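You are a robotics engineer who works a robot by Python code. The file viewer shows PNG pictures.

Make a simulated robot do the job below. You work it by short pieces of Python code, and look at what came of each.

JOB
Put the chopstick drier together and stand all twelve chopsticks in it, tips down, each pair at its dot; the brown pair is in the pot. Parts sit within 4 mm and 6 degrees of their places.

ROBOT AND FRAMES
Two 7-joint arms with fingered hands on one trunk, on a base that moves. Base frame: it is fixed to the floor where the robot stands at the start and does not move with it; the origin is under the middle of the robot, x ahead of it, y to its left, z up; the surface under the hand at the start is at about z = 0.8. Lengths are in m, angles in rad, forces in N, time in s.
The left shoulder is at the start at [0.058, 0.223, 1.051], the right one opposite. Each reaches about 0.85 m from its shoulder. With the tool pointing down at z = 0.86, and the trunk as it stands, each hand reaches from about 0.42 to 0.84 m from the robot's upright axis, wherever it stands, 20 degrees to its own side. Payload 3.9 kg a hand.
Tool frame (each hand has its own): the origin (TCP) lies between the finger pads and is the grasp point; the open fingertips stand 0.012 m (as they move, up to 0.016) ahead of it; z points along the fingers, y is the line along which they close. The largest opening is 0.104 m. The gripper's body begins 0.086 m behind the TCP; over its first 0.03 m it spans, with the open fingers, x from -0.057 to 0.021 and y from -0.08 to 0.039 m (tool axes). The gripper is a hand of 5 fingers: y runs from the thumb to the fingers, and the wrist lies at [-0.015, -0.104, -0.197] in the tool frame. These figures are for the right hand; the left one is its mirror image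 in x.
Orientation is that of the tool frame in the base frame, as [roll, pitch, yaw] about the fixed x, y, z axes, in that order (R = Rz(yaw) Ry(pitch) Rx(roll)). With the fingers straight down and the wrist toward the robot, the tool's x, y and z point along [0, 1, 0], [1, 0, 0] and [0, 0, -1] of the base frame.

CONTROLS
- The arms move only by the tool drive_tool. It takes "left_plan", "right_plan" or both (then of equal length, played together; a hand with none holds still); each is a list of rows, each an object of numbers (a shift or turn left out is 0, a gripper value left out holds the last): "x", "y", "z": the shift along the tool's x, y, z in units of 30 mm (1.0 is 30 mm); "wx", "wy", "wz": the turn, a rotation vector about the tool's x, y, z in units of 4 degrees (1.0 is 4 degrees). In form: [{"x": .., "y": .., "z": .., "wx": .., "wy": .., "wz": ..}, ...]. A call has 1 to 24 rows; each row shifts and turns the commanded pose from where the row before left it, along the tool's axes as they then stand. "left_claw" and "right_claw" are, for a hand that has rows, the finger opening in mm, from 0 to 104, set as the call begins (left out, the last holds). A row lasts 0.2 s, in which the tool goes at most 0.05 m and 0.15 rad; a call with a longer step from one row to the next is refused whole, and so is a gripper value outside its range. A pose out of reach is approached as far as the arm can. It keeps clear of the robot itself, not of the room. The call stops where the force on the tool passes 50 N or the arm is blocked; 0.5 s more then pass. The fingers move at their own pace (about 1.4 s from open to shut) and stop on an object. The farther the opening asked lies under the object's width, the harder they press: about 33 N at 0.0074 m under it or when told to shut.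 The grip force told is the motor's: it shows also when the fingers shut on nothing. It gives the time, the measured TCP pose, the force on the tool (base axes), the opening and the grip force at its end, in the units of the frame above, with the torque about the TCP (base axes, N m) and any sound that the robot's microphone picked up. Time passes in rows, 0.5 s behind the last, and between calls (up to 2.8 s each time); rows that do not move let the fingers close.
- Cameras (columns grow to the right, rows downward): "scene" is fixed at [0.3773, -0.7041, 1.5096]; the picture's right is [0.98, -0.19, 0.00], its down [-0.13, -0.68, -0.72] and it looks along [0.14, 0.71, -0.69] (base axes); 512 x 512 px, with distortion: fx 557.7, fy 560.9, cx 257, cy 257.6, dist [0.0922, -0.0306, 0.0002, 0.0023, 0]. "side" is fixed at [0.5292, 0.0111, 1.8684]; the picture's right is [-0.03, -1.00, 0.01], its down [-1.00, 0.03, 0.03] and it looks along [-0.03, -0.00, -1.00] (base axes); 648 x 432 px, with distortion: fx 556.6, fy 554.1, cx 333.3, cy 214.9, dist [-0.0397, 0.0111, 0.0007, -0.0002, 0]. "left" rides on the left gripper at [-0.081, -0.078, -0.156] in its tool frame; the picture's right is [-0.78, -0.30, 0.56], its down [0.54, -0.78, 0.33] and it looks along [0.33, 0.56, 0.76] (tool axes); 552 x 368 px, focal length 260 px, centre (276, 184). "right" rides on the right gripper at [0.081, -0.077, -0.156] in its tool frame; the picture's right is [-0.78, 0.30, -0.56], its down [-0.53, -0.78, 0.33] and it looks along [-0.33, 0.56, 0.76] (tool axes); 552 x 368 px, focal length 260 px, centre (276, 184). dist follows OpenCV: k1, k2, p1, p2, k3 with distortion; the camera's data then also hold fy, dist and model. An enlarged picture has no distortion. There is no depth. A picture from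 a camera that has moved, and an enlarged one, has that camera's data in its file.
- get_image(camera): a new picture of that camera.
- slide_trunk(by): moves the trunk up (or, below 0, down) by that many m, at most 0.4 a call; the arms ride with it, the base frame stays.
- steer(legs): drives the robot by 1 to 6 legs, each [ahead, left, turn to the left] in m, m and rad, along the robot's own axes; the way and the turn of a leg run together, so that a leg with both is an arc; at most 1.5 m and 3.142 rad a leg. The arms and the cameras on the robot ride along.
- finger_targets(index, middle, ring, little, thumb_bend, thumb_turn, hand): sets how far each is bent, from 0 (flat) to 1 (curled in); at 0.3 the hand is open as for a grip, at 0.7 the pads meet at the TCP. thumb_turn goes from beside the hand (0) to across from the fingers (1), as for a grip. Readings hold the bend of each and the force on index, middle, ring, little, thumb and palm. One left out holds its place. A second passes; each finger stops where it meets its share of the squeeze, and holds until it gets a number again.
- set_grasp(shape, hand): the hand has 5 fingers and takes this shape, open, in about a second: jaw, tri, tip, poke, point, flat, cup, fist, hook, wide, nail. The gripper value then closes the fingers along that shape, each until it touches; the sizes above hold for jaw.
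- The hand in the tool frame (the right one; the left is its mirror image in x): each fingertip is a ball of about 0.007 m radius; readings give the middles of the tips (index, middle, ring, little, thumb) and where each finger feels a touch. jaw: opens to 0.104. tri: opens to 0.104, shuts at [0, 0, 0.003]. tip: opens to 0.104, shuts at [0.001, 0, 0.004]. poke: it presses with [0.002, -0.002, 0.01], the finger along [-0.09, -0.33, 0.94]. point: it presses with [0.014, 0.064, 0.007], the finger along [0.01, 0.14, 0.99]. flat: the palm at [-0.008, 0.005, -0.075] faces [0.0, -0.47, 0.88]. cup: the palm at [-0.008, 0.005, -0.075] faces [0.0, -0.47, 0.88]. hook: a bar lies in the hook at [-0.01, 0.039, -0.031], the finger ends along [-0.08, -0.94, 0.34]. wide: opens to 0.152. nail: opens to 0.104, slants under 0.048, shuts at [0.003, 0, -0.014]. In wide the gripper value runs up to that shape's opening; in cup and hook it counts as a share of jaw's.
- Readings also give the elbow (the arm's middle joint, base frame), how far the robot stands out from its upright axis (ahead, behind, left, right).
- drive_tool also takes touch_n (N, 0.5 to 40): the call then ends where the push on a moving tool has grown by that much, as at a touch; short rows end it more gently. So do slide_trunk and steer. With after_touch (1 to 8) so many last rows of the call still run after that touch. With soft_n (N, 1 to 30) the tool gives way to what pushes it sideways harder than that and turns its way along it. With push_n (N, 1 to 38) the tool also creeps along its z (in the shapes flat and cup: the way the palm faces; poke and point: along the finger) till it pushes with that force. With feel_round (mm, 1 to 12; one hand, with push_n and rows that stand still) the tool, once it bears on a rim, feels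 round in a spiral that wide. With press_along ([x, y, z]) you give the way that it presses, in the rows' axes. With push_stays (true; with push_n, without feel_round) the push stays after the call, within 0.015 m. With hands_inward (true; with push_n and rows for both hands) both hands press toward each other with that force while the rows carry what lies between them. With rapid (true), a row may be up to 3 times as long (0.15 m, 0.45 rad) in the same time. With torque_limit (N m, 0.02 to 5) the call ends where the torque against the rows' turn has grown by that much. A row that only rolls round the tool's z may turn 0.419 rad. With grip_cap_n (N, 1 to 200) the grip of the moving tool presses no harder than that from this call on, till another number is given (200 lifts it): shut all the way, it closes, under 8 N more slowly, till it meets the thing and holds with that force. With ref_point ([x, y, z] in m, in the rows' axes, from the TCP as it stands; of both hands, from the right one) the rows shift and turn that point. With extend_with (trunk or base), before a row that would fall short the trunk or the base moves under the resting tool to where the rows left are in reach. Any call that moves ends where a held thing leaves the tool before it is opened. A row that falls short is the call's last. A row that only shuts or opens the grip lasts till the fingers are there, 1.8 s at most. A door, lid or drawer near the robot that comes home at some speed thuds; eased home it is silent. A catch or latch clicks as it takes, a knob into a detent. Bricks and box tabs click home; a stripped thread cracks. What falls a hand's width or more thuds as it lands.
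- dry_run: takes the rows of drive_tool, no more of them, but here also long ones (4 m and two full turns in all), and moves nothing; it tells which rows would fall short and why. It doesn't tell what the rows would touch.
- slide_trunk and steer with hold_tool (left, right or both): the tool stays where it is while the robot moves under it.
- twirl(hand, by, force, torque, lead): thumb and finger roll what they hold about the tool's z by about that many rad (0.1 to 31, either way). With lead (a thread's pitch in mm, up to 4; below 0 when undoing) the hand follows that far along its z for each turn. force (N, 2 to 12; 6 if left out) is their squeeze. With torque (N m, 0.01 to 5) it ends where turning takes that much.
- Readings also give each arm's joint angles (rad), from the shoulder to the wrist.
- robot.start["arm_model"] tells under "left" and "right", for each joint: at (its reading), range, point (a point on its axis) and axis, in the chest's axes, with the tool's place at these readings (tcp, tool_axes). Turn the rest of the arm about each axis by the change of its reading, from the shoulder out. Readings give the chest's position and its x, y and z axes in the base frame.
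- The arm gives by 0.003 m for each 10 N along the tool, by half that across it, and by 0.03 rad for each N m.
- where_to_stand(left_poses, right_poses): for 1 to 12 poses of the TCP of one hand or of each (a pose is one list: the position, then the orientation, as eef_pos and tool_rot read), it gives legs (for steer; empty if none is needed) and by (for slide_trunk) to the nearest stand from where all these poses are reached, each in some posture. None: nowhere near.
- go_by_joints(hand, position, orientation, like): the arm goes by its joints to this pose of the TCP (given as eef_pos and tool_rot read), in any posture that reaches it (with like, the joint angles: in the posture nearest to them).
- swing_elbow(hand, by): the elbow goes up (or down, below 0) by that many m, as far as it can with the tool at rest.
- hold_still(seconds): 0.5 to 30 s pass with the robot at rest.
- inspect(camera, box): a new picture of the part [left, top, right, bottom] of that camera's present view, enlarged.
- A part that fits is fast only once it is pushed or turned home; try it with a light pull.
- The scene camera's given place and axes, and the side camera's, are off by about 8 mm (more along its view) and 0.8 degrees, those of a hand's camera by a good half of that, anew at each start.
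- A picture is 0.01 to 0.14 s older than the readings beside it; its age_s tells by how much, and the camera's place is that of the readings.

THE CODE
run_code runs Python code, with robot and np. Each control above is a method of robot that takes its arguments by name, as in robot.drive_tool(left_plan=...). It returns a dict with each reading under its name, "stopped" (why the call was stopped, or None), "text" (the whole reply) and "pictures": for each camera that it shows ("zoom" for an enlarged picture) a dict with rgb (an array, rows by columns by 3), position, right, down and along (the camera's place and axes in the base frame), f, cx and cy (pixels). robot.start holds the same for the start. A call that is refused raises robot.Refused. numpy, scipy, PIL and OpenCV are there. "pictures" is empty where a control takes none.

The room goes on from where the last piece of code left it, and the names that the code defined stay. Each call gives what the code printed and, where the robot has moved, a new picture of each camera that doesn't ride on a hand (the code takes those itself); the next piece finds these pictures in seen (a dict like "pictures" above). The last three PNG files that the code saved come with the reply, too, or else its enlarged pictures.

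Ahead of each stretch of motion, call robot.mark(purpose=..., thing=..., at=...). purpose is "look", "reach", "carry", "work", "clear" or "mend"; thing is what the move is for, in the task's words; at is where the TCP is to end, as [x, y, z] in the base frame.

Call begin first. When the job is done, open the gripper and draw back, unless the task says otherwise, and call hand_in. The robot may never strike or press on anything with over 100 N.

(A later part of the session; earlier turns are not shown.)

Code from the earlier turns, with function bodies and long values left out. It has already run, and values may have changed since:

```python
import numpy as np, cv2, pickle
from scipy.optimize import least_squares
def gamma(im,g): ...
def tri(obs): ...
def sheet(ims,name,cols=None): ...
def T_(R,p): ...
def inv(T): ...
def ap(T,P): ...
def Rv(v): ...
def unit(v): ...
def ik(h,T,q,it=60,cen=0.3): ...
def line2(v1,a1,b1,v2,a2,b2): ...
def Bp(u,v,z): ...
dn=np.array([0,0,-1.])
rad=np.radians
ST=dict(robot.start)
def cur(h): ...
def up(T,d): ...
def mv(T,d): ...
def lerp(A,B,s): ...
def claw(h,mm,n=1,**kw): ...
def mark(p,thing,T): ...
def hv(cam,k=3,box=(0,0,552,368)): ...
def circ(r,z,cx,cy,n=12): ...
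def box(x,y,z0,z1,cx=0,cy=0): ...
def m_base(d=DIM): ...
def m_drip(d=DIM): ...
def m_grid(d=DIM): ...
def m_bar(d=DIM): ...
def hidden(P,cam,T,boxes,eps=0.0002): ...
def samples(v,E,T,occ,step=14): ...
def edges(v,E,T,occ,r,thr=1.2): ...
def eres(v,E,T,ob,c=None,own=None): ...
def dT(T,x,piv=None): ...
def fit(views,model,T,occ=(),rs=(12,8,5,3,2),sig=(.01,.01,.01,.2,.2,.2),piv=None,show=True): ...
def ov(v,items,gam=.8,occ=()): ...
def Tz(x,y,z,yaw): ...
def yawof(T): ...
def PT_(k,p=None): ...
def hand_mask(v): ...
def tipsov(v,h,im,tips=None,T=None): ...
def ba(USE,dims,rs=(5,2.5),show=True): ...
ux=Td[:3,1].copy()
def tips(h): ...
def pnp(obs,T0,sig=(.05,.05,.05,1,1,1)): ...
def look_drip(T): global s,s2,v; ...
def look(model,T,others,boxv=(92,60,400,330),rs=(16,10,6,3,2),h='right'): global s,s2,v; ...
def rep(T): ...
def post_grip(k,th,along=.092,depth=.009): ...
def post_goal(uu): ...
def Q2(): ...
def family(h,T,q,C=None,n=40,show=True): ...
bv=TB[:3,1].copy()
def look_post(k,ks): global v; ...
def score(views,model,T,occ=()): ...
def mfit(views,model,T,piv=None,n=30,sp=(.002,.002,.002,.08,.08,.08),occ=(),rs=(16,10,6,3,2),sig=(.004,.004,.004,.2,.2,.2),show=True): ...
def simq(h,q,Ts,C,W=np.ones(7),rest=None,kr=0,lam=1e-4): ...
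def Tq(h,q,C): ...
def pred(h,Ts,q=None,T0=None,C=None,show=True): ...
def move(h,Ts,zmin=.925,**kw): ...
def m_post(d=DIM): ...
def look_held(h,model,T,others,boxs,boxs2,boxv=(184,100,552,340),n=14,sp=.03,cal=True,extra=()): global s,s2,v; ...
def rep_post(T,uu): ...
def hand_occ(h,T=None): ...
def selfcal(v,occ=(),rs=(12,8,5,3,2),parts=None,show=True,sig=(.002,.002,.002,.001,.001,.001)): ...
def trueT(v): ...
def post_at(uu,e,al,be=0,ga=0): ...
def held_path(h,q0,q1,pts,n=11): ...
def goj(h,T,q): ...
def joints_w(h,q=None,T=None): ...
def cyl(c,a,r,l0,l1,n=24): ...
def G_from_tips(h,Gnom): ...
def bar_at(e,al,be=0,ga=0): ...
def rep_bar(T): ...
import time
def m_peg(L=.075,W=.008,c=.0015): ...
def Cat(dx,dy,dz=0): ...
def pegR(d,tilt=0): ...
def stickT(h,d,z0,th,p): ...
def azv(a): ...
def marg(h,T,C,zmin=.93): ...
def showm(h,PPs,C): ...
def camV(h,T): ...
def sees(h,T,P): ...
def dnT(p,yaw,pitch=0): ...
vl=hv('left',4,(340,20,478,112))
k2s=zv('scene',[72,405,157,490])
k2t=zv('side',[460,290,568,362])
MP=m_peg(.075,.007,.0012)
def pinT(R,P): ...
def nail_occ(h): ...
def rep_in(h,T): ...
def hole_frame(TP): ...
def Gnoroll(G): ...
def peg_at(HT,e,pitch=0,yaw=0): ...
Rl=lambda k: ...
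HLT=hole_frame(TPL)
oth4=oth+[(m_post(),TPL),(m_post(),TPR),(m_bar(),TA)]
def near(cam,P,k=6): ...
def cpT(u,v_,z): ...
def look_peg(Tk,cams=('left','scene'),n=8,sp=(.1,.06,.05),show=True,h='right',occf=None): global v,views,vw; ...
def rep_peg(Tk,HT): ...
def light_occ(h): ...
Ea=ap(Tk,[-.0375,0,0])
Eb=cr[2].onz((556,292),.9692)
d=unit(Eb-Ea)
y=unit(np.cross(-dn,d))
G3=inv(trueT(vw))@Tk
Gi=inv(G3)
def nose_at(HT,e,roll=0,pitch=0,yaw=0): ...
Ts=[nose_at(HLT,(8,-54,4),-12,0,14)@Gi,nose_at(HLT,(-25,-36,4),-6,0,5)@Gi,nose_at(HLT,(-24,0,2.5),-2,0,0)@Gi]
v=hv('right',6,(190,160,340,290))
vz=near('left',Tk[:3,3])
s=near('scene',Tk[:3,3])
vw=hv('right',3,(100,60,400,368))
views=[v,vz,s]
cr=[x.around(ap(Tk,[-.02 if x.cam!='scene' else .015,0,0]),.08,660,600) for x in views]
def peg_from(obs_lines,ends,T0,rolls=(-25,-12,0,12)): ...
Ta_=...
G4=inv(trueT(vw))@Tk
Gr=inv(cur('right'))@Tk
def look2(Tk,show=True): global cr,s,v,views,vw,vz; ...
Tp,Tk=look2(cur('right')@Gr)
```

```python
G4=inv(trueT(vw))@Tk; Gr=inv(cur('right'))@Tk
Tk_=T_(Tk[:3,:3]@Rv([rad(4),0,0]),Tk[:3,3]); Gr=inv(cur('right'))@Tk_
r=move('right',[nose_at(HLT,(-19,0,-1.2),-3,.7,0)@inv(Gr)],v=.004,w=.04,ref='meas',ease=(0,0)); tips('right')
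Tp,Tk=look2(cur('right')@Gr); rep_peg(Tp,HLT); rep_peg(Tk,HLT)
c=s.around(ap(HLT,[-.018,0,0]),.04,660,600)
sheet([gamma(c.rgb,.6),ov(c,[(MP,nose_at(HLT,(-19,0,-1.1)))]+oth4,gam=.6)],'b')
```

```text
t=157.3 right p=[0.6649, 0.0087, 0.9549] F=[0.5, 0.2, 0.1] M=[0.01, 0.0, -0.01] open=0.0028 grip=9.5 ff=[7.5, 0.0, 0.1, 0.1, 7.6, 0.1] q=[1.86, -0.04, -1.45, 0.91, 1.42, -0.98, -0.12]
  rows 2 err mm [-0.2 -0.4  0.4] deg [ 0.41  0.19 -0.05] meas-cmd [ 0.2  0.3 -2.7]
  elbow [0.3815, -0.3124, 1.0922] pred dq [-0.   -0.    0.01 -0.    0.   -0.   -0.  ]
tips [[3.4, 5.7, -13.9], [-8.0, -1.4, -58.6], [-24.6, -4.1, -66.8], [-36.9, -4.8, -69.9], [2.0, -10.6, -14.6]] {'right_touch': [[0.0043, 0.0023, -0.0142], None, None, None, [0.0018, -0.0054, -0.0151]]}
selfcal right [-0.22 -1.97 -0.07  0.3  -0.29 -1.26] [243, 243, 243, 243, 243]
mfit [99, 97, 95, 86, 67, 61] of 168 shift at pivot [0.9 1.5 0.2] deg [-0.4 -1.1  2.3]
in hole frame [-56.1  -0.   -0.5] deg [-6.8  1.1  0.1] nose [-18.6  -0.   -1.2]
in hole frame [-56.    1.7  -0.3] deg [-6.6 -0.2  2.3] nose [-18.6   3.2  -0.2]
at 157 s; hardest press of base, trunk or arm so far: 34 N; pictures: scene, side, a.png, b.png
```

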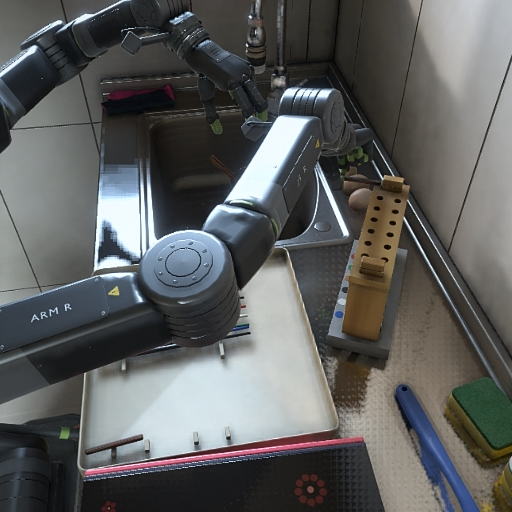

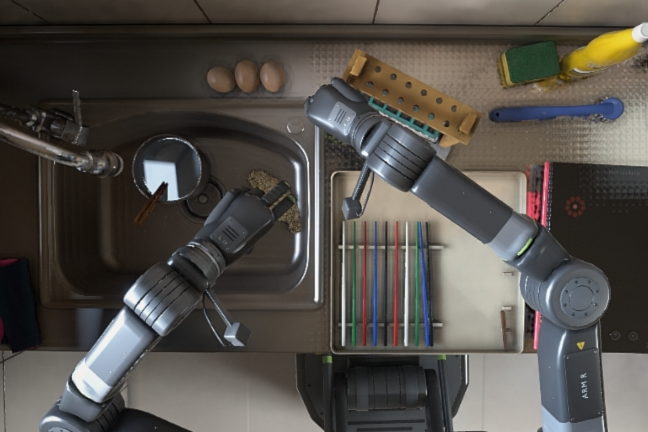

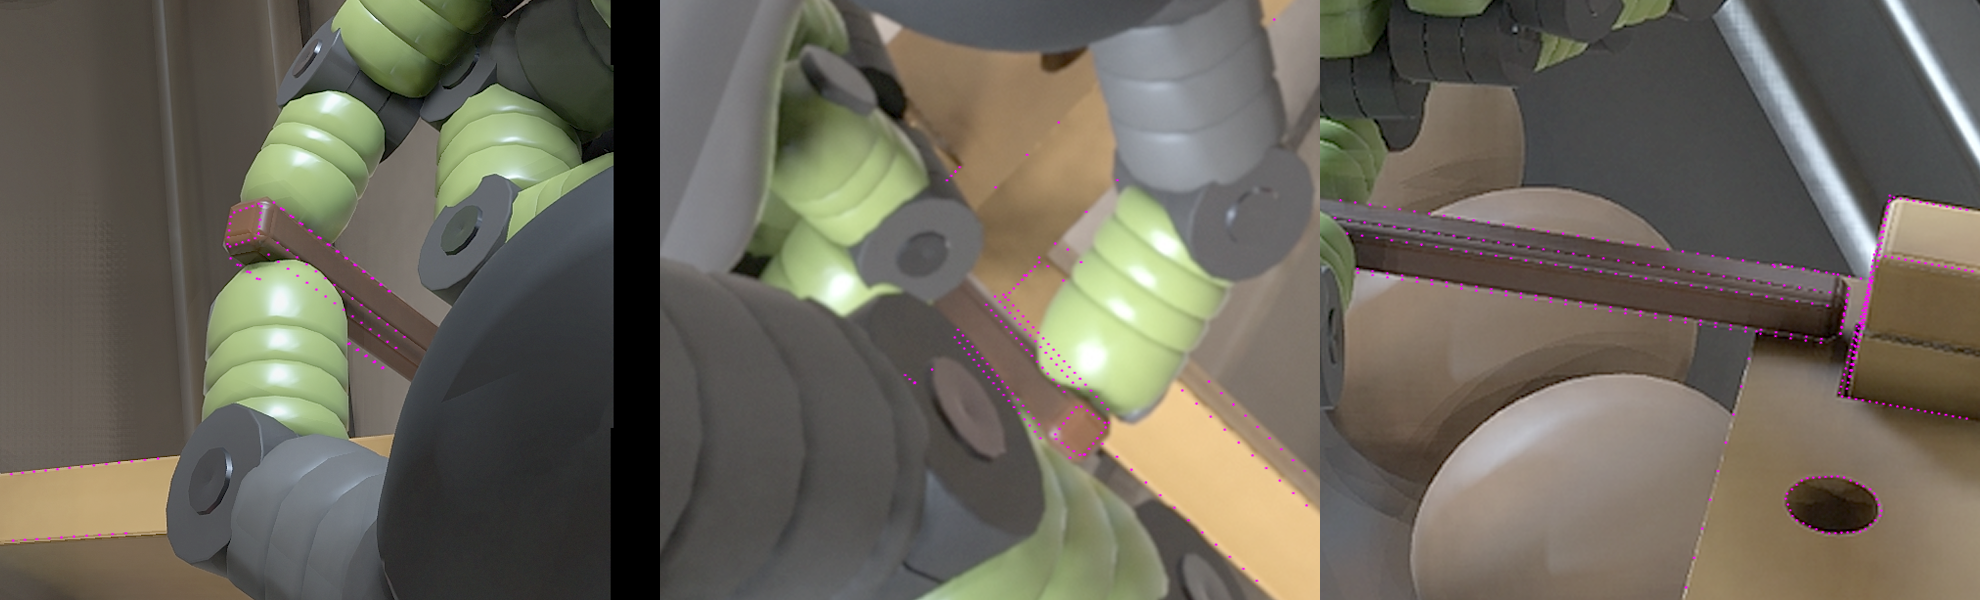

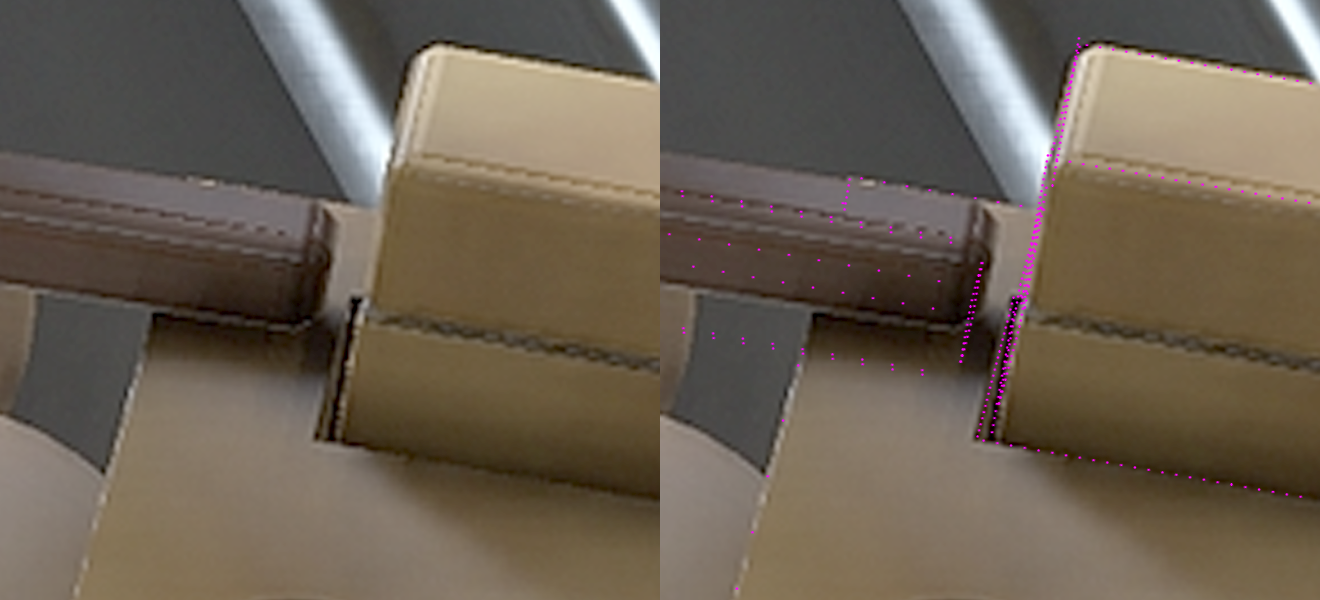

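```python
G4=inv(trueT(vw))@Tk; Gr=inv(cur('right'))@Tk
r=move('right',[mv(cur('right'),HLT[:3,:3]@np.array([-.0003,-.0022,.0011]))],v=.004,w=.04,ref='meas',ease=(0,0)); tips('right')
Tp,Tk=look2(cur('right')@Gr); rep_peg(Tp,HLT); rep_peg(Tk,HLT)
c=s.around(ap(HLT,[-.018,0,0]),.04,660,600)
sheet([gamma(c.rgb,.6),ov(c,[(MP,nose_at(HLT,(-19,0,0)))]+oth4,gam=.6)],'b')
```

```text
t=158.0 right p=[0.6633, 0.0071, 0.9572] F=[-0.3, 0.3, -0.5] M=[-0.01, -0.01, 0.02] open=0.0028 grip=9.9 ff=[7.5, 0.0, 0.0, 0.0, 7.5, 0.1] q=[1.86, -0.03, -1.45, 0.93, 1.42, -0.99, -0.11]
  rows 1 err mm [-0.3  0.2  1.2] deg [0. 0. 0.] meas-cmd [-0.1  0.5 -1.5]
  elbow [0.3784, -0.3149, 1.0955] pred dq [ 0.  0.  0.  0. -0.  0. -0.]
tips [[3.4, 5.7, -13.9], [-8.0, -1.4, -58.6], [-24.6, -4.1, -66.8], [-36.9, -4.8, -69.9], [2.0, -10.6, -14.6]] {'right_touch': [[0.0025, 0.0023, -0.0141], None, None, None, [0.002, -0.0054, -0.0145]]}
selfcal right [-0.16 -0.63  0.35  0.37 -0.3  -0.36] [252, 252, 252, 252, 252]
mfit [103, 103, 94, 87, 81, 57] of 168 shift at pivot [-0.3 -0.  -1.9] deg [0.2 1.2 1.1]
in hole frame [-56.    0.1   1.8] deg [-6.5 -0.2  2.3] nose [-18.5   1.6   1.9]
in hole frame [-56.2  -0.   -0.2] deg [-6.9  0.8  3.4] nose [-18.8   2.1  -0.8]
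at 158 s; hardest press of base, trunk or arm so far: 34 N; pictures: scene, side, a.png, b.png
```

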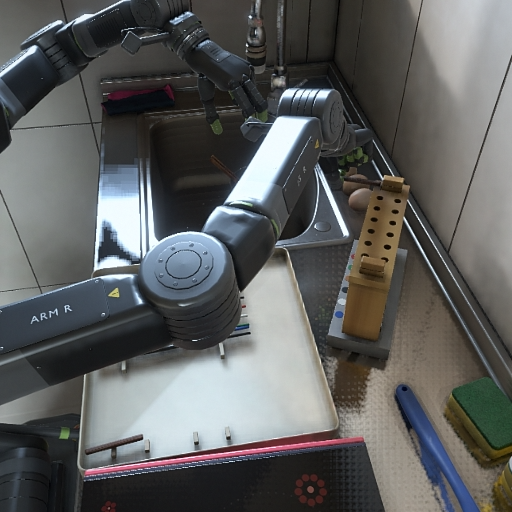

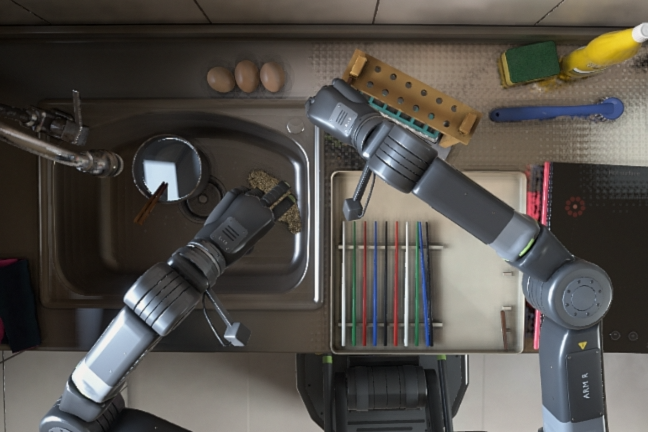

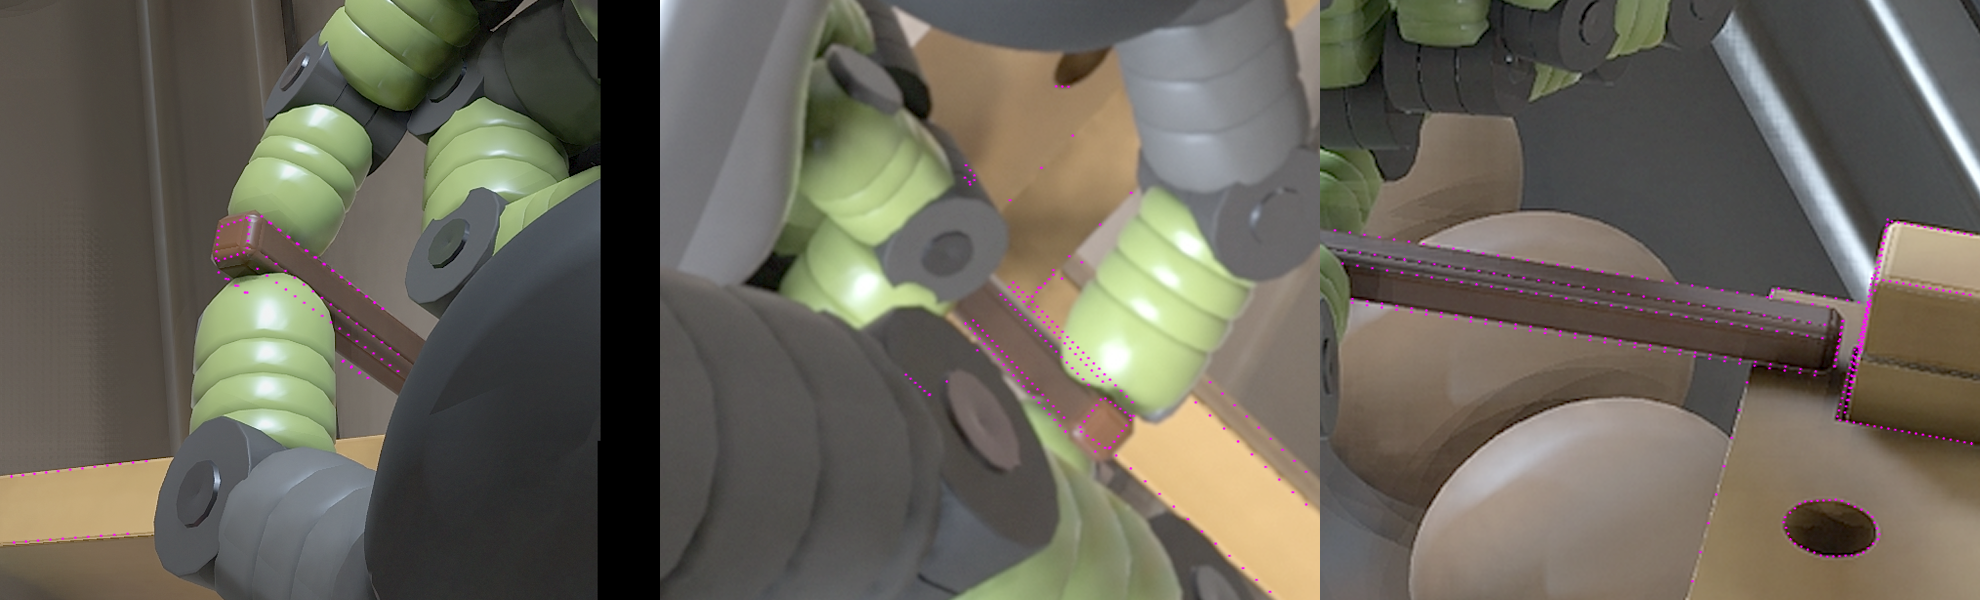

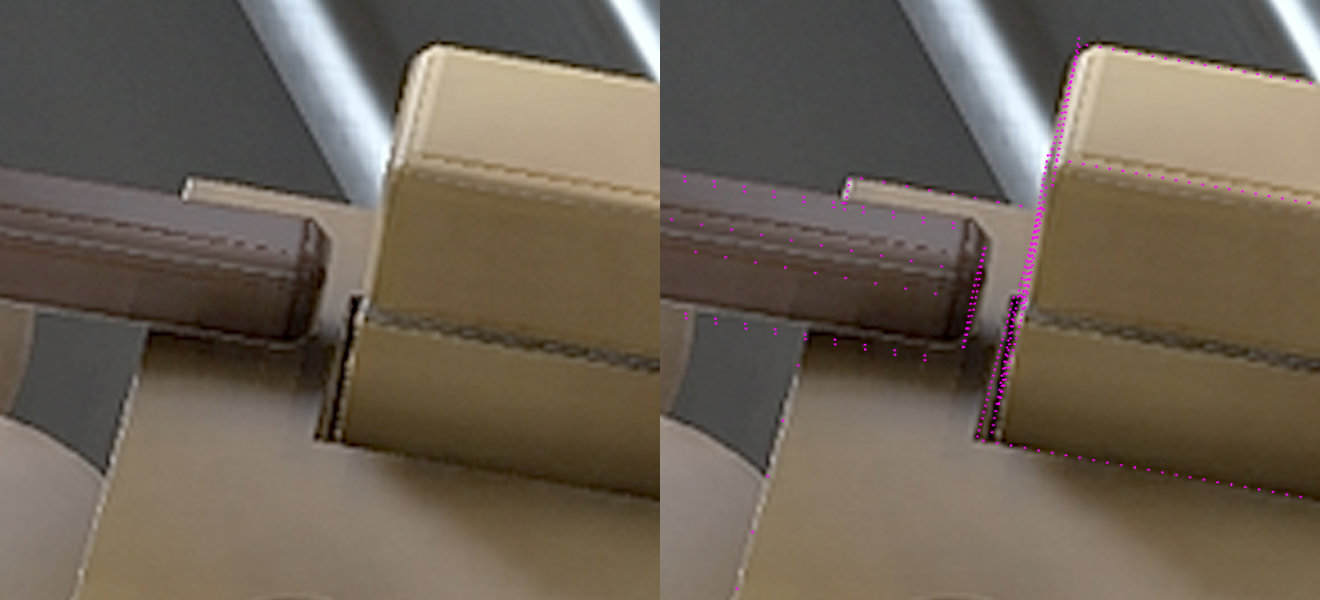

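```python
G4=inv(trueT(vw))@Tk; Gr=inv(cur('right'))@Tk; T0=cur('right'); Hm=lambda e: HLT[:3,:3]@np.array(e)/1000
mark('work','peg',nose_at(HLT,(25,0,0))@inv(Gr))
r=move('right',[mv(T0,Hm([1,-2.0,0])),mv(T0,Hm([6.5,-2.3,0]))],v=.0025,w=.04,ref='meas',ease=(0,0),blend=0,touch_n=3); tips('right')
Tp,Tk=look2(cur('right')@Gr); rep_peg(Tp,HLT); rep_peg(Tk,HLT)
c=s.around(ap(HLT,[-.018,0,0]),.04,660,600)
sheet([gamma(c.rgb,.6),ov(c,[(MP,nose_at(HLT,(-12,0,0)))]+oth4,gam=.6)],'b')
```

```text
t=159.4 right p=[0.6686, 0.0016, 0.9577] F=[0.5, 0.5, 0.1] M=[0.02, 0.01, 0.03] open=0.0028 grip=9.7 ff=[7.4, 0.1, 0.0, 0.0, 7.5, 0.0] q=[1.86, -0.02, -1.44, 0.91, 1.42, -0.99, -0.14]
  rows 4 err mm [ 0.7 -0.4  0.5] deg [0. 0. 0.] meas-cmd [ 0.6  0.1 -1. ]
  elbow [0.3825, -0.3134, 1.0925] pred dq [-0. -0.  0. -0. -0. -0. -0.]
tips [[3.4, 5.7, -13.9], [-8.0, -1.4, -58.6], [-24.6, -4.1, -66.8], [-36.9, -4.8, -69.9], [2.0, -10.6, -14.6]] {'right_touch': [[0.0028, 0.0023, -0.014], None, None, None, [0.0027, -0.0045, -0.0157]]}
selfcal right [-0.35 -0.07  0.7   0.35  0.23 -0.41] [259, 259, 259, 259, 259]
mfit [96, 95, 94, 94, 93, 89] of 164 shift at pivot [ 0.3  0.9 -0.4] deg [0.8 0.1 0.3]
in hole frame [-48.6  -2.8   0.3] deg [-6.9  0.8  3.4] nose [-11.2  -0.6  -0.3]
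in hole frame [-48.8  -1.8  -0.1] deg [-6.3  1.3  3.7] nose [-11.4   0.5  -1.1]
at 159 s; hardest press of base, trunk or arm so far: 34 N; pictures: scene, side, a.png, b.png
```

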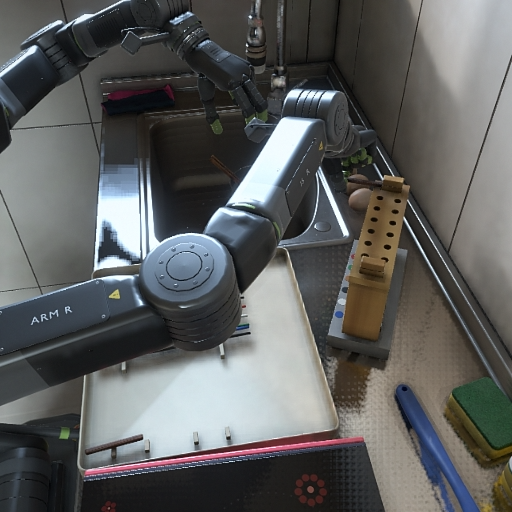

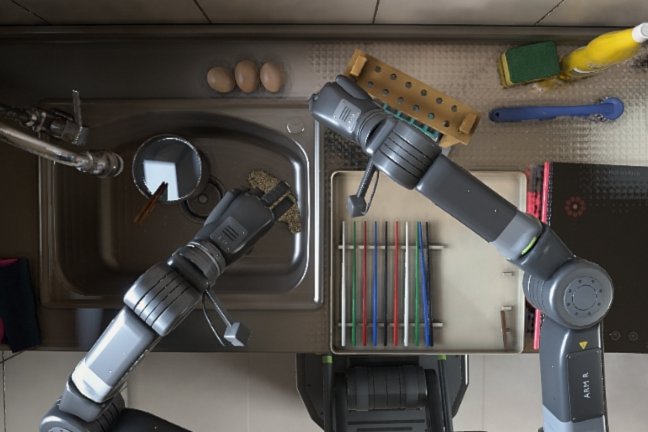

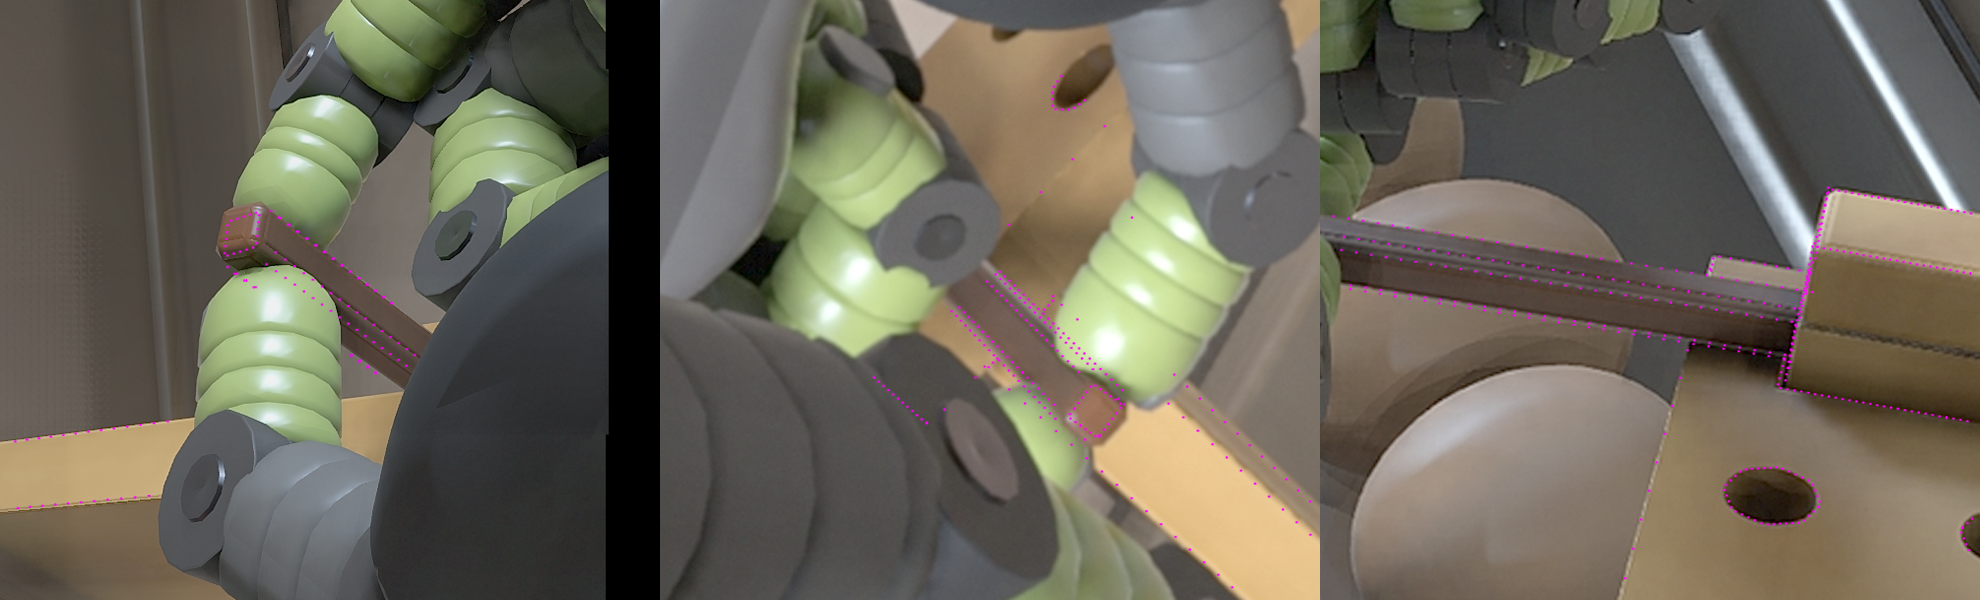

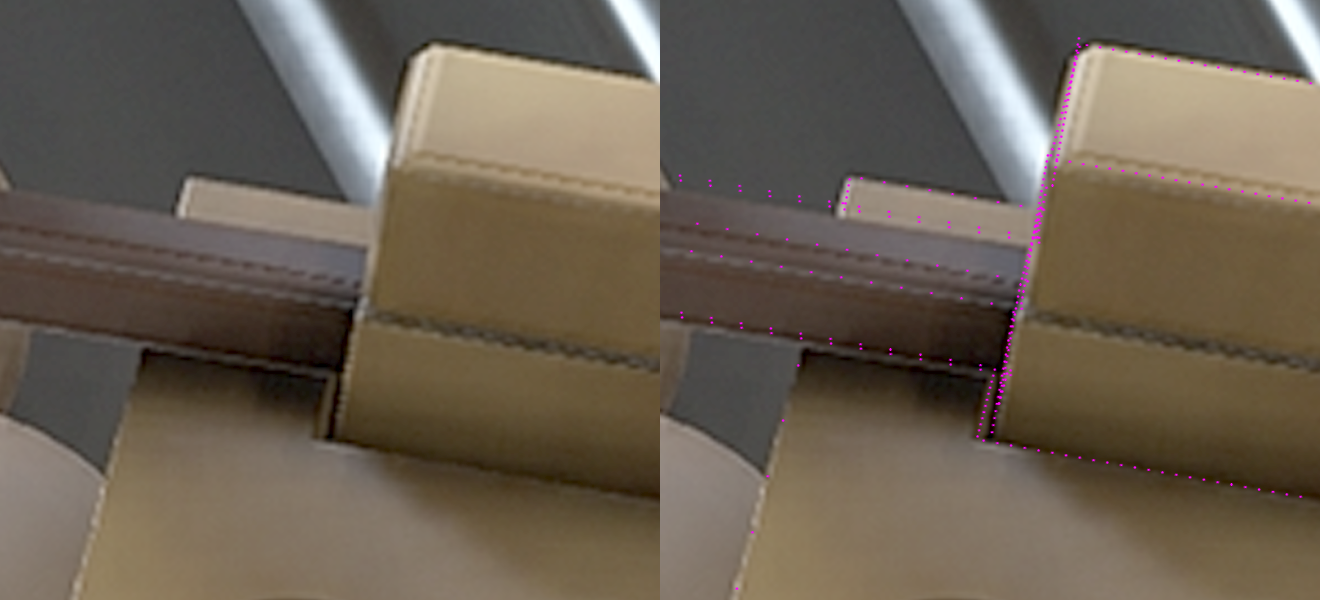

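```python
G4=inv(trueT(vw))@Tk; Gr=inv(cur('right'))@Tk; Gi=inv(Gr)
Ts=[nose_at(HLT,(-4,0,-.4),-4,.4,.7)@Gi,nose_at(HLT,(10,0,-.2),-2,0,0)@Gi,nose_at(HLT,(30,0,0),-2,0,0)@Gi]
print('pinch at end',(ap(inv(HLT)@Ts[-1],np.array(ST['right_fingertips'])[[0,4]])*1000).round(1))
r=move('right',Ts,v=.005,w=.03,ref='meas',ease=(0,0),blend=.003,touch_n=3.5); tips('right')
s=near('scene',HLT[:3,3]); Tk=cur('right')@Gr
c=s.around(ap(HLT,[-.005,0,0]),.1,900,600); v=hv('right',4,(190,160,340,290))
sheet([gamma(c.rgb,.6),ov(c,[(MP,Tk)]+oth4,gam=.6)],'b'); rep_peg(Tk,HLT); v.save('a',.7)
```

```text
pinch at end [[-35.4   7.5   1. ]
 [-35.7  -8.8  -0.6]]
t=162.1 right p=[0.7061, -0.0146, 0.9571] F=[-0.6, 0.4, 1.2] M=[-0.02, -0.01, 0.02] open=0.0028 grip=9.8 ff=[8.1, 0.0, 0.1, 0.0, 8.0, 0.1] q=[1.85, -0.02, -1.46, 0.82, 1.42, -0.89, -0.16]
  rows 10 err mm [-1.1  0.3 -0.4] deg [-0.02 -0.04  0.27] meas-cmd [-0.5  0.2 -1.4]
  elbow [0.383, -0.3182, 1.0861] pred dq [ 0.01  0.   -0.02  0.    0.03  0.01 -0.  ]
tips [[3.4, 5.7, -13.9], [-8.0, -1.4, -58.6], [-24.6, -4.1, -66.8], [-36.9, -4.8, -69.9], [2.0, -10.6, -14.6]] {'right_touch': [[0.003, 0.0016, -0.0135], None, None, None, [0.0034, -0.0054, -0.0148]]}
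in hole frame [-8.6 -0.2 -0.4] deg [-2.  -0.1  0.3] nose [28.9  0.  -0.3]
at 162 s; hardest press of base, trunk or arm so far: 34 N; pictures: scene, side, b.png, a.png
```

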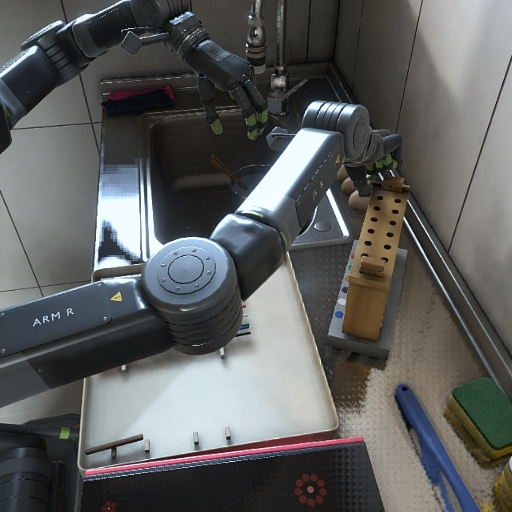

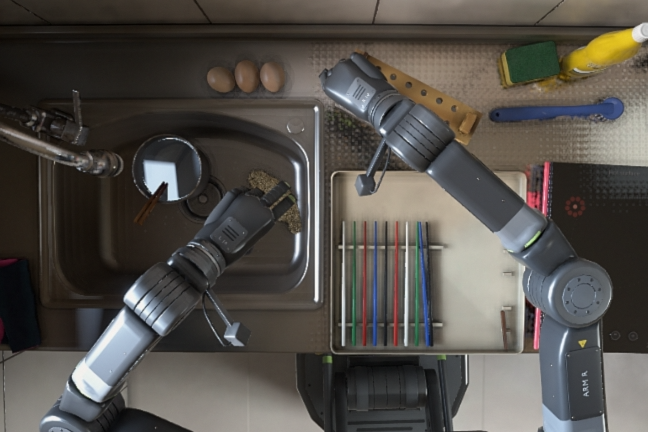

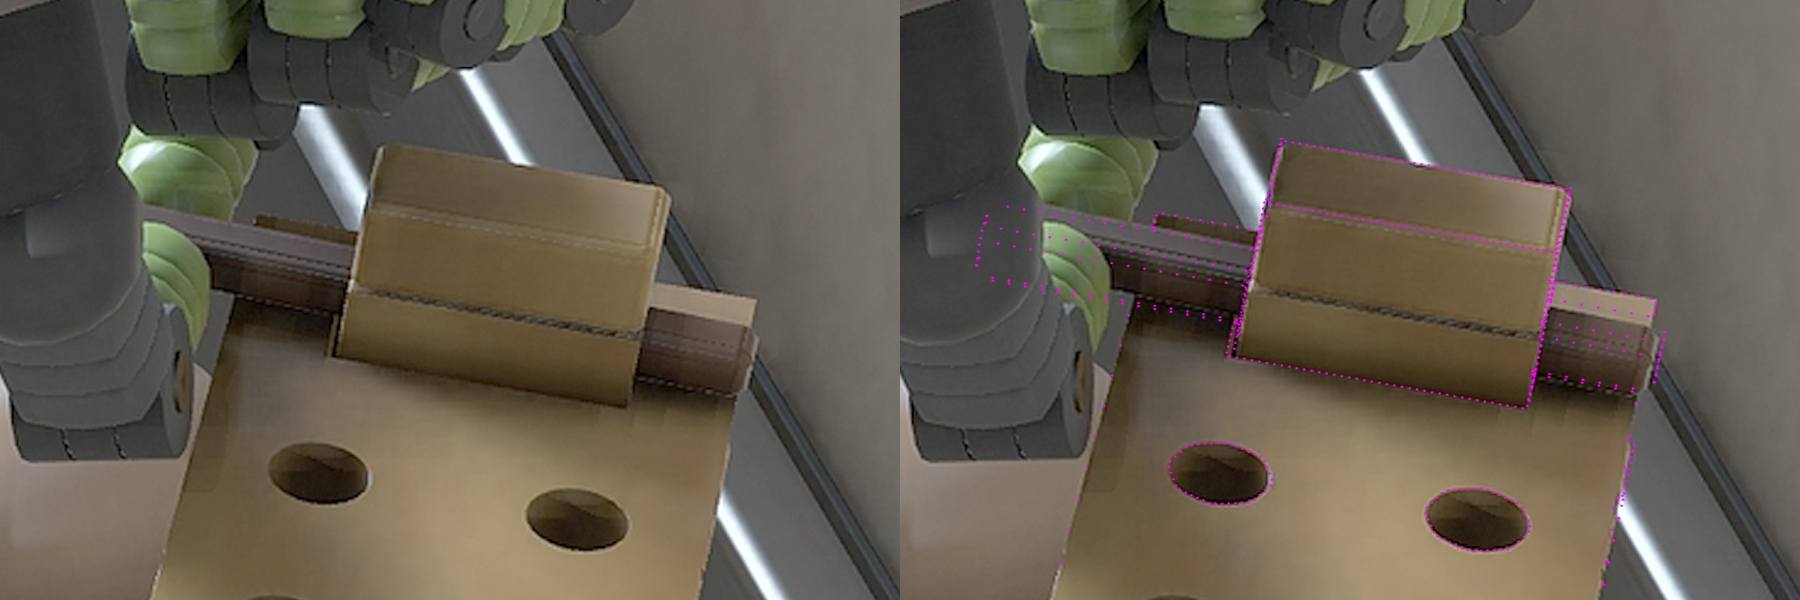

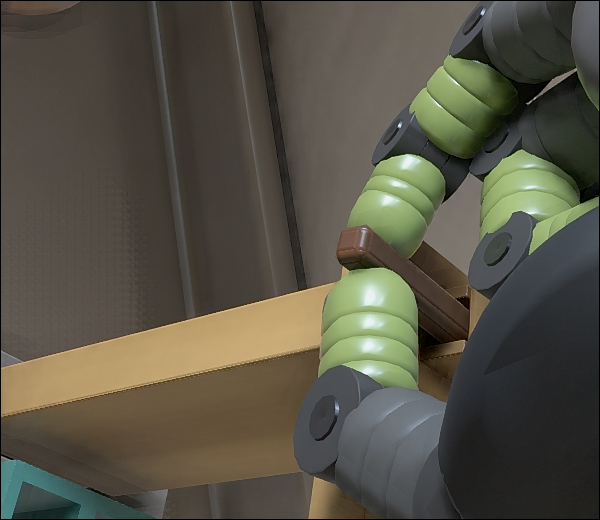

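```python
claw('right',13); tp=np.array(ST['right_fingertips']); Tl=inv(HLT)@cur('right'); ib=ap(Tl,tp[0]); print('index',ib*1000,'thumb',ap(Tl,tp[4])*1000)
T0=cur('right')
def idx_to(e): return mv(T0,HLT[:3,:3]@(np.array(e)/1000-ib))
Ts=[idx_to((-57,ib[1]*1000,0)),idx_to((-57,-.5,-.5)),idx_to((-44.3,-.5,-.5))]
mark('work','peg',Ts[-1])
r=move('right',Ts,v=.007,ref='meas',ease=(0,1),blend=.003,touch_n=3.5); tips('right')
s=near('scene',HLT[:3,3]); Tk=nose_at(HLT,(37.5,0,-.8))
c=s.around(ap(HLT,[-.0,0,0]),.1,900,600); v=hv('right',4,(190,160,340,290))
sheet([gamma(c.rgb,.6),ov(c,[(MP,Tk)]+oth4,gam=.6)],'b'); v.save('a',.7)
```

```text
t=163.7 right p=[0.7062, -0.0148, 0.9573] F=[-0.1, 0.0, 0.1] M=[0.03, 0.02, 0.0] open=0.013 grip=0.0 ff=[0.1, 0.1, 0.0, 0.0, 0.0, 0.0] q=[1.85, -0.02, -1.46, 0.82, 1.42, -0.89, -0.16]
index [-35.157   15.1069   2.2586] thumb [-36.597  -12.278   -2.4048]
t=166.1 right p=[0.691, -0.0249, 0.9531] F=[0.3, 0.0, 0.2] M=[0.01, -0.02, -0.01] open=0.0131 grip=0.0 ff=[0.0, 0.1, 0.0, 0.0, 0.0, 0.0] q=[1.85, 0.06, -1.47, 0.98, 1.37, -0.9, -0.06]
  rows 9 err mm [ 0.3 -0.8 -1.4] deg [ 0.08  0.01 -0.04] meas-cmd [-0.  -0.8 -2.5]
  elbow [0.3833, -0.3431, 1.086] pred dq [-0.01  0.    0.01  0.   -0.01 -0.01 -0.  ]
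tips [[2.9, 13.9, -13.9], [-7.9, -4.1, -47.0], [-25.4, -7.0, -55.2], [-36.6, -8.2, -62.4], [2.1, -13.9, -13.4]] {'right_touch': [[0.003, 0.0016, -0.0135], None, None, None, [0.0034, -0.0054, -0.0148]]}
at 166 s; hardest press of base, trunk or arm so far: 34 N; pictures: scene, side, b.png, a.png
```

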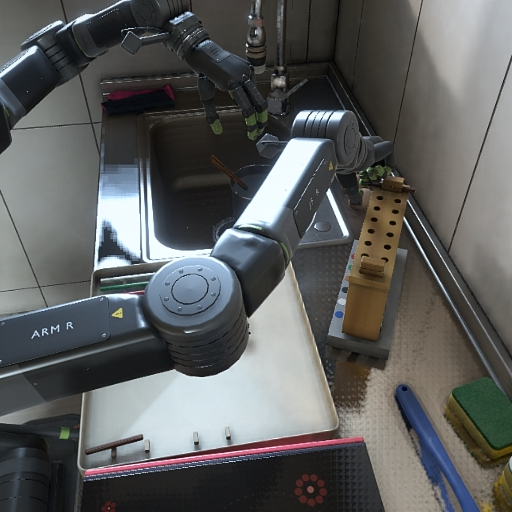

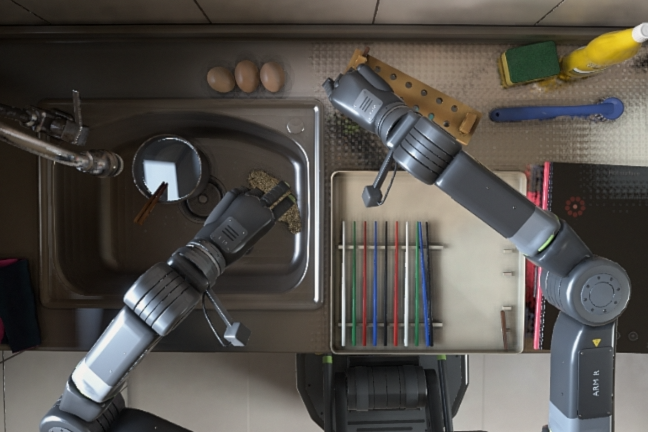

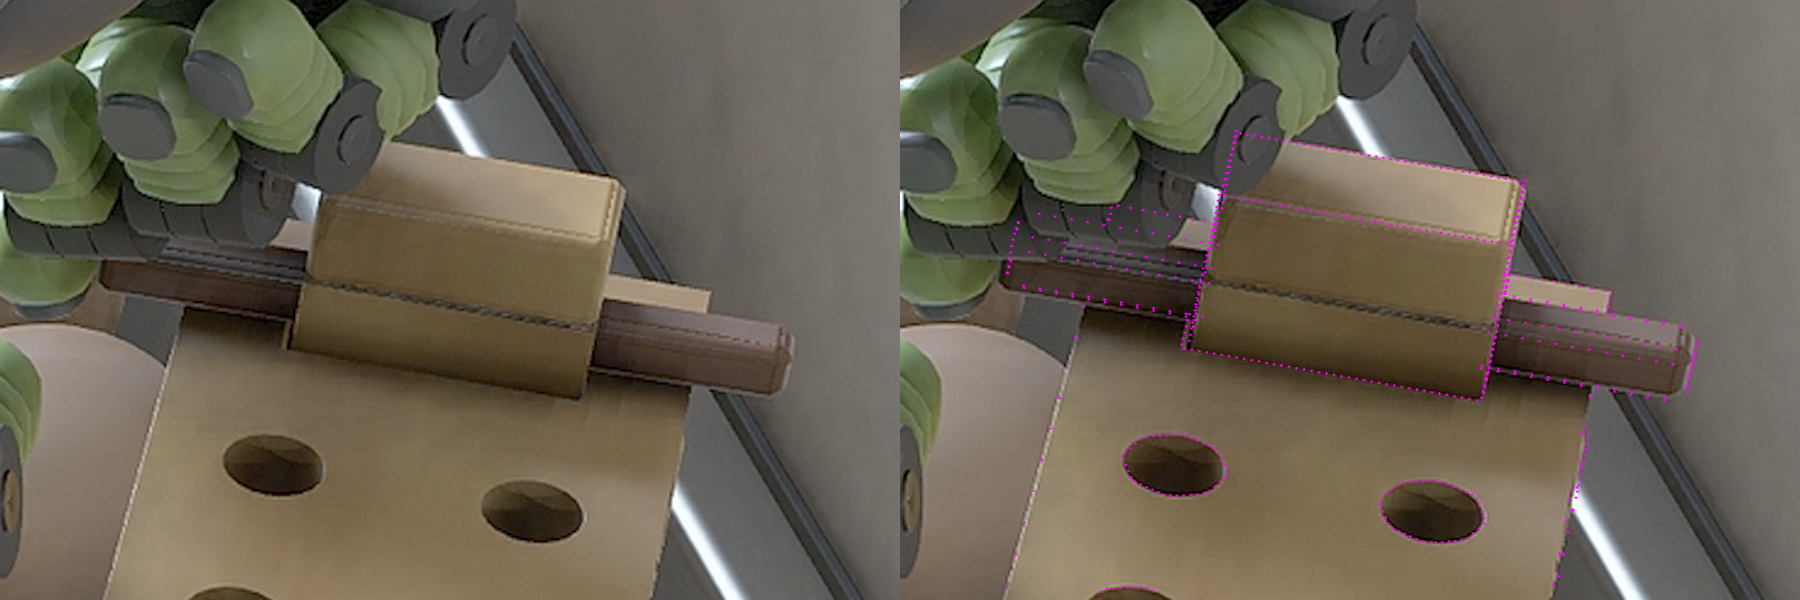

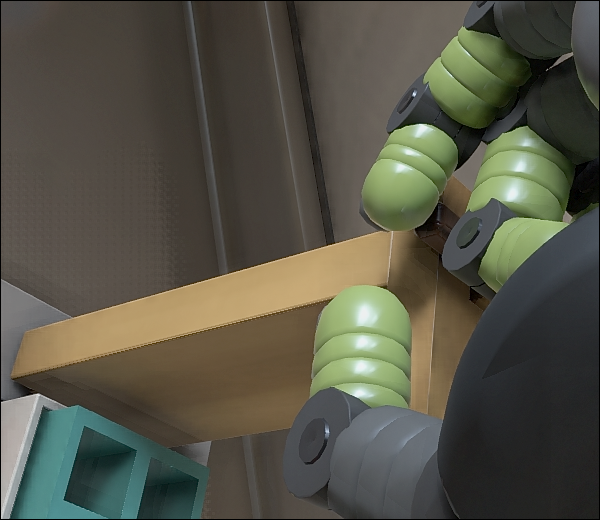

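```python
TK1f=nose_at(HLT,(36.9,0,-.8))
Ea,e=tri([(k2s,(85,281)),(k2t,(923-648,355))]); print(Ea,e)
Eb,e=tri([(k2s,(423,195)),(k2t,(900-648,126))]); print(Eb,e,np.linalg.norm(Eb-Ea))
d=unit(Eb-Ea); y=unit(np.cross(-dn,d)); TK2=T_(np.array([d,y,np.cross(d,y)]).T,(Ea+Eb)/2)
TK2=mfit([k2s,k2t],MP,TK2,n=8,sp=(.0005,)*3+(.15,.02,.02),rs=(5,3,2),sig=(.001,.001,.001,.2,.03,.03)); print(TK2.round(4),ap(TK2,[[-.0375,0,0],[.0375,0,0]]))
print('rests',tri([(k2s,(250,305)),(k2t,(950-648,242))]),tri([(k2s,(452,273)),(k2t,(951-648,108))]),tri([(k2s,(448,212)),(k2t,(905-648,108))]))
sheet([ov(x.around(TK2[:3,3],.13,800,700),[(MP,TK2)],gam=.7) for x in (k2s,k2t)],'a')
print('hob edge',k2t.onz((1090-648,300),.845),k2t.onz((1105-648,300),.845), line2(k2s,(150,385),(450,350),k2t,(1105-648,340),(1118-648,50)))
```

```text
[ 0.2197 -0.3111  0.8155] [0.289 0.289]
[ 0.2945 -0.3048  0.8153] [0.0263 0.0263] 0.07500835239747376
mfit [192, 189, 182, 179, 178, 177] of 232 shift at pivot [ 0.4  0.1 -0.4] deg [-10.5  -1.1   0.1]
[[ 0.9963 -0.0841 -0.0169  0.2575]
 [ 0.0858  0.9795  0.182  -0.3078]
 [ 0.0012 -0.1828  0.9831  0.815 ]
 [ 0.      0.      0.      1.    ]] [[ 0.2201 -0.3111  0.8149]
 [ 0.2948 -0.3046  0.815 ]]
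rests (array([ 0.2551, -0.3217,  0.8113]), array([0.0079, 0.0079])) (array([ 0.2992, -0.3227,  0.8112]), array([0.2311, 0.2311])) (array([ 0.2994, -0.3078,  0.8112]), array([0.0108, 0.0108]))
hob edge [ 0.2442 -0.3549  0.845 ] [ 0.244  -0.3596  0.845 ] (array([ 0.2417, -0.3576,  0.8513]), array([ 0.3024, -0.3615,  0.8503]))
at 166 s; hardest press of base, trunk or arm so far: 34 N; pictures: a.png
```

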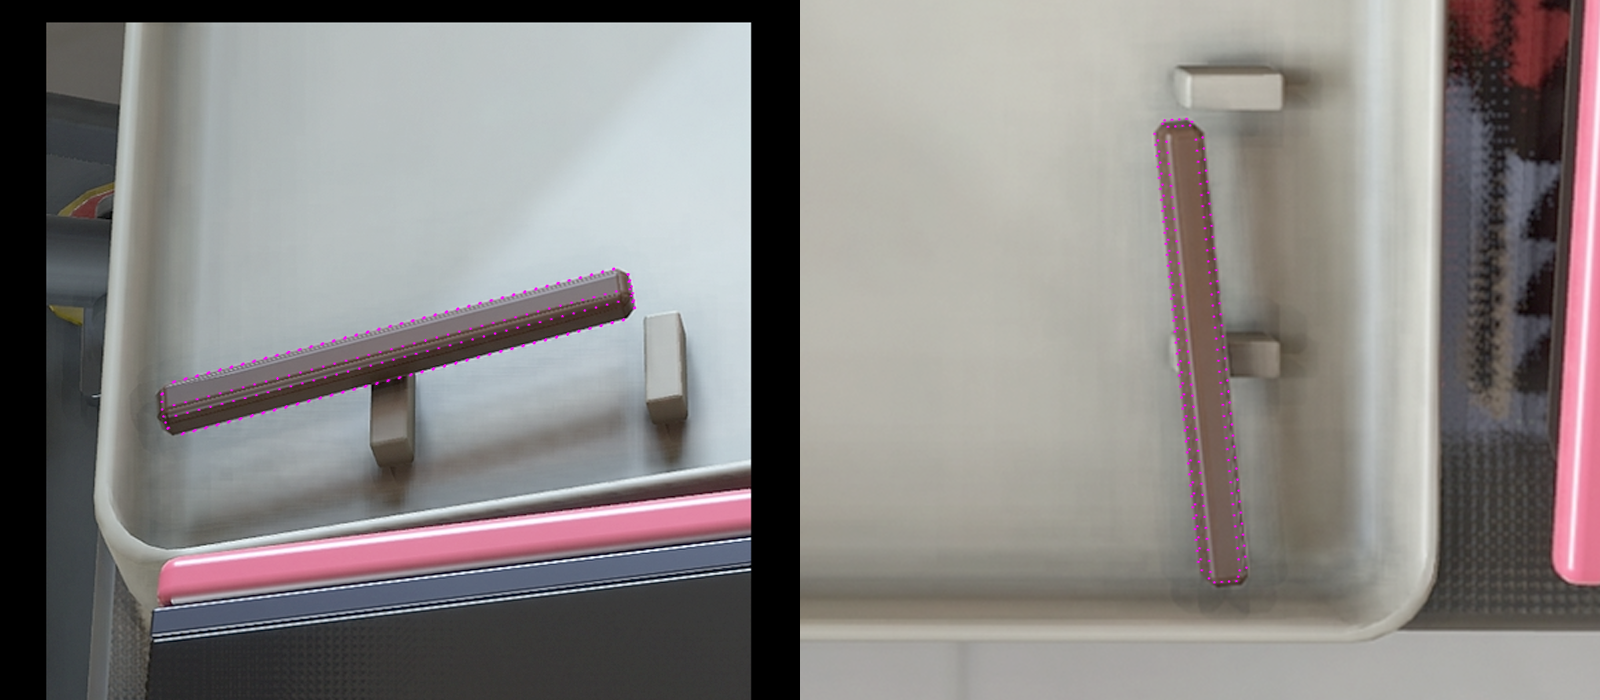

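```python
PT=np.array([0,0,.004]); SL=.240; GD=.013
def pickT(y,th=0): return stickT('left',ux,dn,th,[.235+GD,y,.82])
def insT(u,v_,ztip,az,th=0): return stickT('left',dn,azv(az),th,Bp(u,v_,ztip+SL-GD))
def cyc(y,u,v_,az,th=0):
    A=pickT(y,th); B=insT(u,v_,.975,az,th); M=lerp(A,B,.5); M[:3,3]=[.43,(y+B[1,3])/2,1.1]
    return [up(A,.05),M,mv(up(B,.01),-.04*bv),B,insT(u,v_,.84,az,th)]
def evalL(st,az,th=0,show=False):
    C=Cat(*st); res=[]
    for y,u in [(-.178,.014),(-.16,.07),(-.08,-.07),(0,.042),(-.04,-.07)]:
        A=pickT(y,th); q0,e,_=ik('left',inv(C)@A,[1.2,.6,-1.2,2.0,1.3,-1.2,-.2],cen=0)
        if e>1e-3: res.append(-1); continue
        bb=(-1,None)
        for f in family('left',A,q0,C,n=12,show=False)[::3]:
            if f[2][2]<.95: continue
            q=f[1]; T0=A; m=f[3]; zz=9
            for T in cyc(y,u,.014,az,th):
                q,el=simq('left',q,[T0,T],C); T0=T; m=min(m,el[:,3].min() if el[:,4].max()<.003 else -1); zz=min(zz,el[:,2].min())
            if zz>.94 and m>bb[0]: bb=(m,f[1],q,zz)
        res.append(round(bb[0],2))
        if show and bb[1] is not None: print(y,u,round(bb[0],2),bb[1].round(2),bb[2].round(2),round(bb[3],2))
    return res
t0=time.time()
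for st in [(-.05,-.06,.06),(-.08,-.10,.06),(-.06,-.12,.08),(-.1,-.06,.0),(-.03,-.04,.1)]:
    for az in (-45,-60): print(st,az,[float(x) for x in evalL(st,az)])
print(time.time()-t0)
```

```text
(-0.05, -0.06, 0.06) -45 [0.3, 0.2, 0.33, 0.2, 0.28]
(-0.05, -0.06, 0.06) -60 [0.41, 0.33, 0.33, 0.24, 0.28]
(-0.08, -0.1, 0.06) -45 [0.33, 0.25, 0.38, 0.3, 0.35]
(-0.08, -0.1, 0.06) -60 [0.44, 0.35, 0.38, 0.33, 0.35]
(-0.06, -0.12, 0.08) -45 [0.34, 0.27, 0.35, 0.24, 0.32]
(-0.06, -0.12, 0.08) -60 [0.49, 0.39, 0.35, 0.31, 0.32]
(-0.1, -0.06, 0.0) -45 [0.3, 0.24, 0.38, 0.25, 0.32]
(-0.1, -0.06, 0.0) -60 [0.41, 0.33, 0.38, 0.28, 0.32]
(-0.03, -0.04, 0.1) -45 [0.17, 0.08, 0.23, 0.11, 0.24]
(-0.03, -0.04, 0.1) -60 [0.28, 0.18, 0.4, 0.22, 0.34]
59.86648678779602
at 166 s; hardest press of base, trunk or arm so far: 34 N; pictures: none, as the robot has not moved
```

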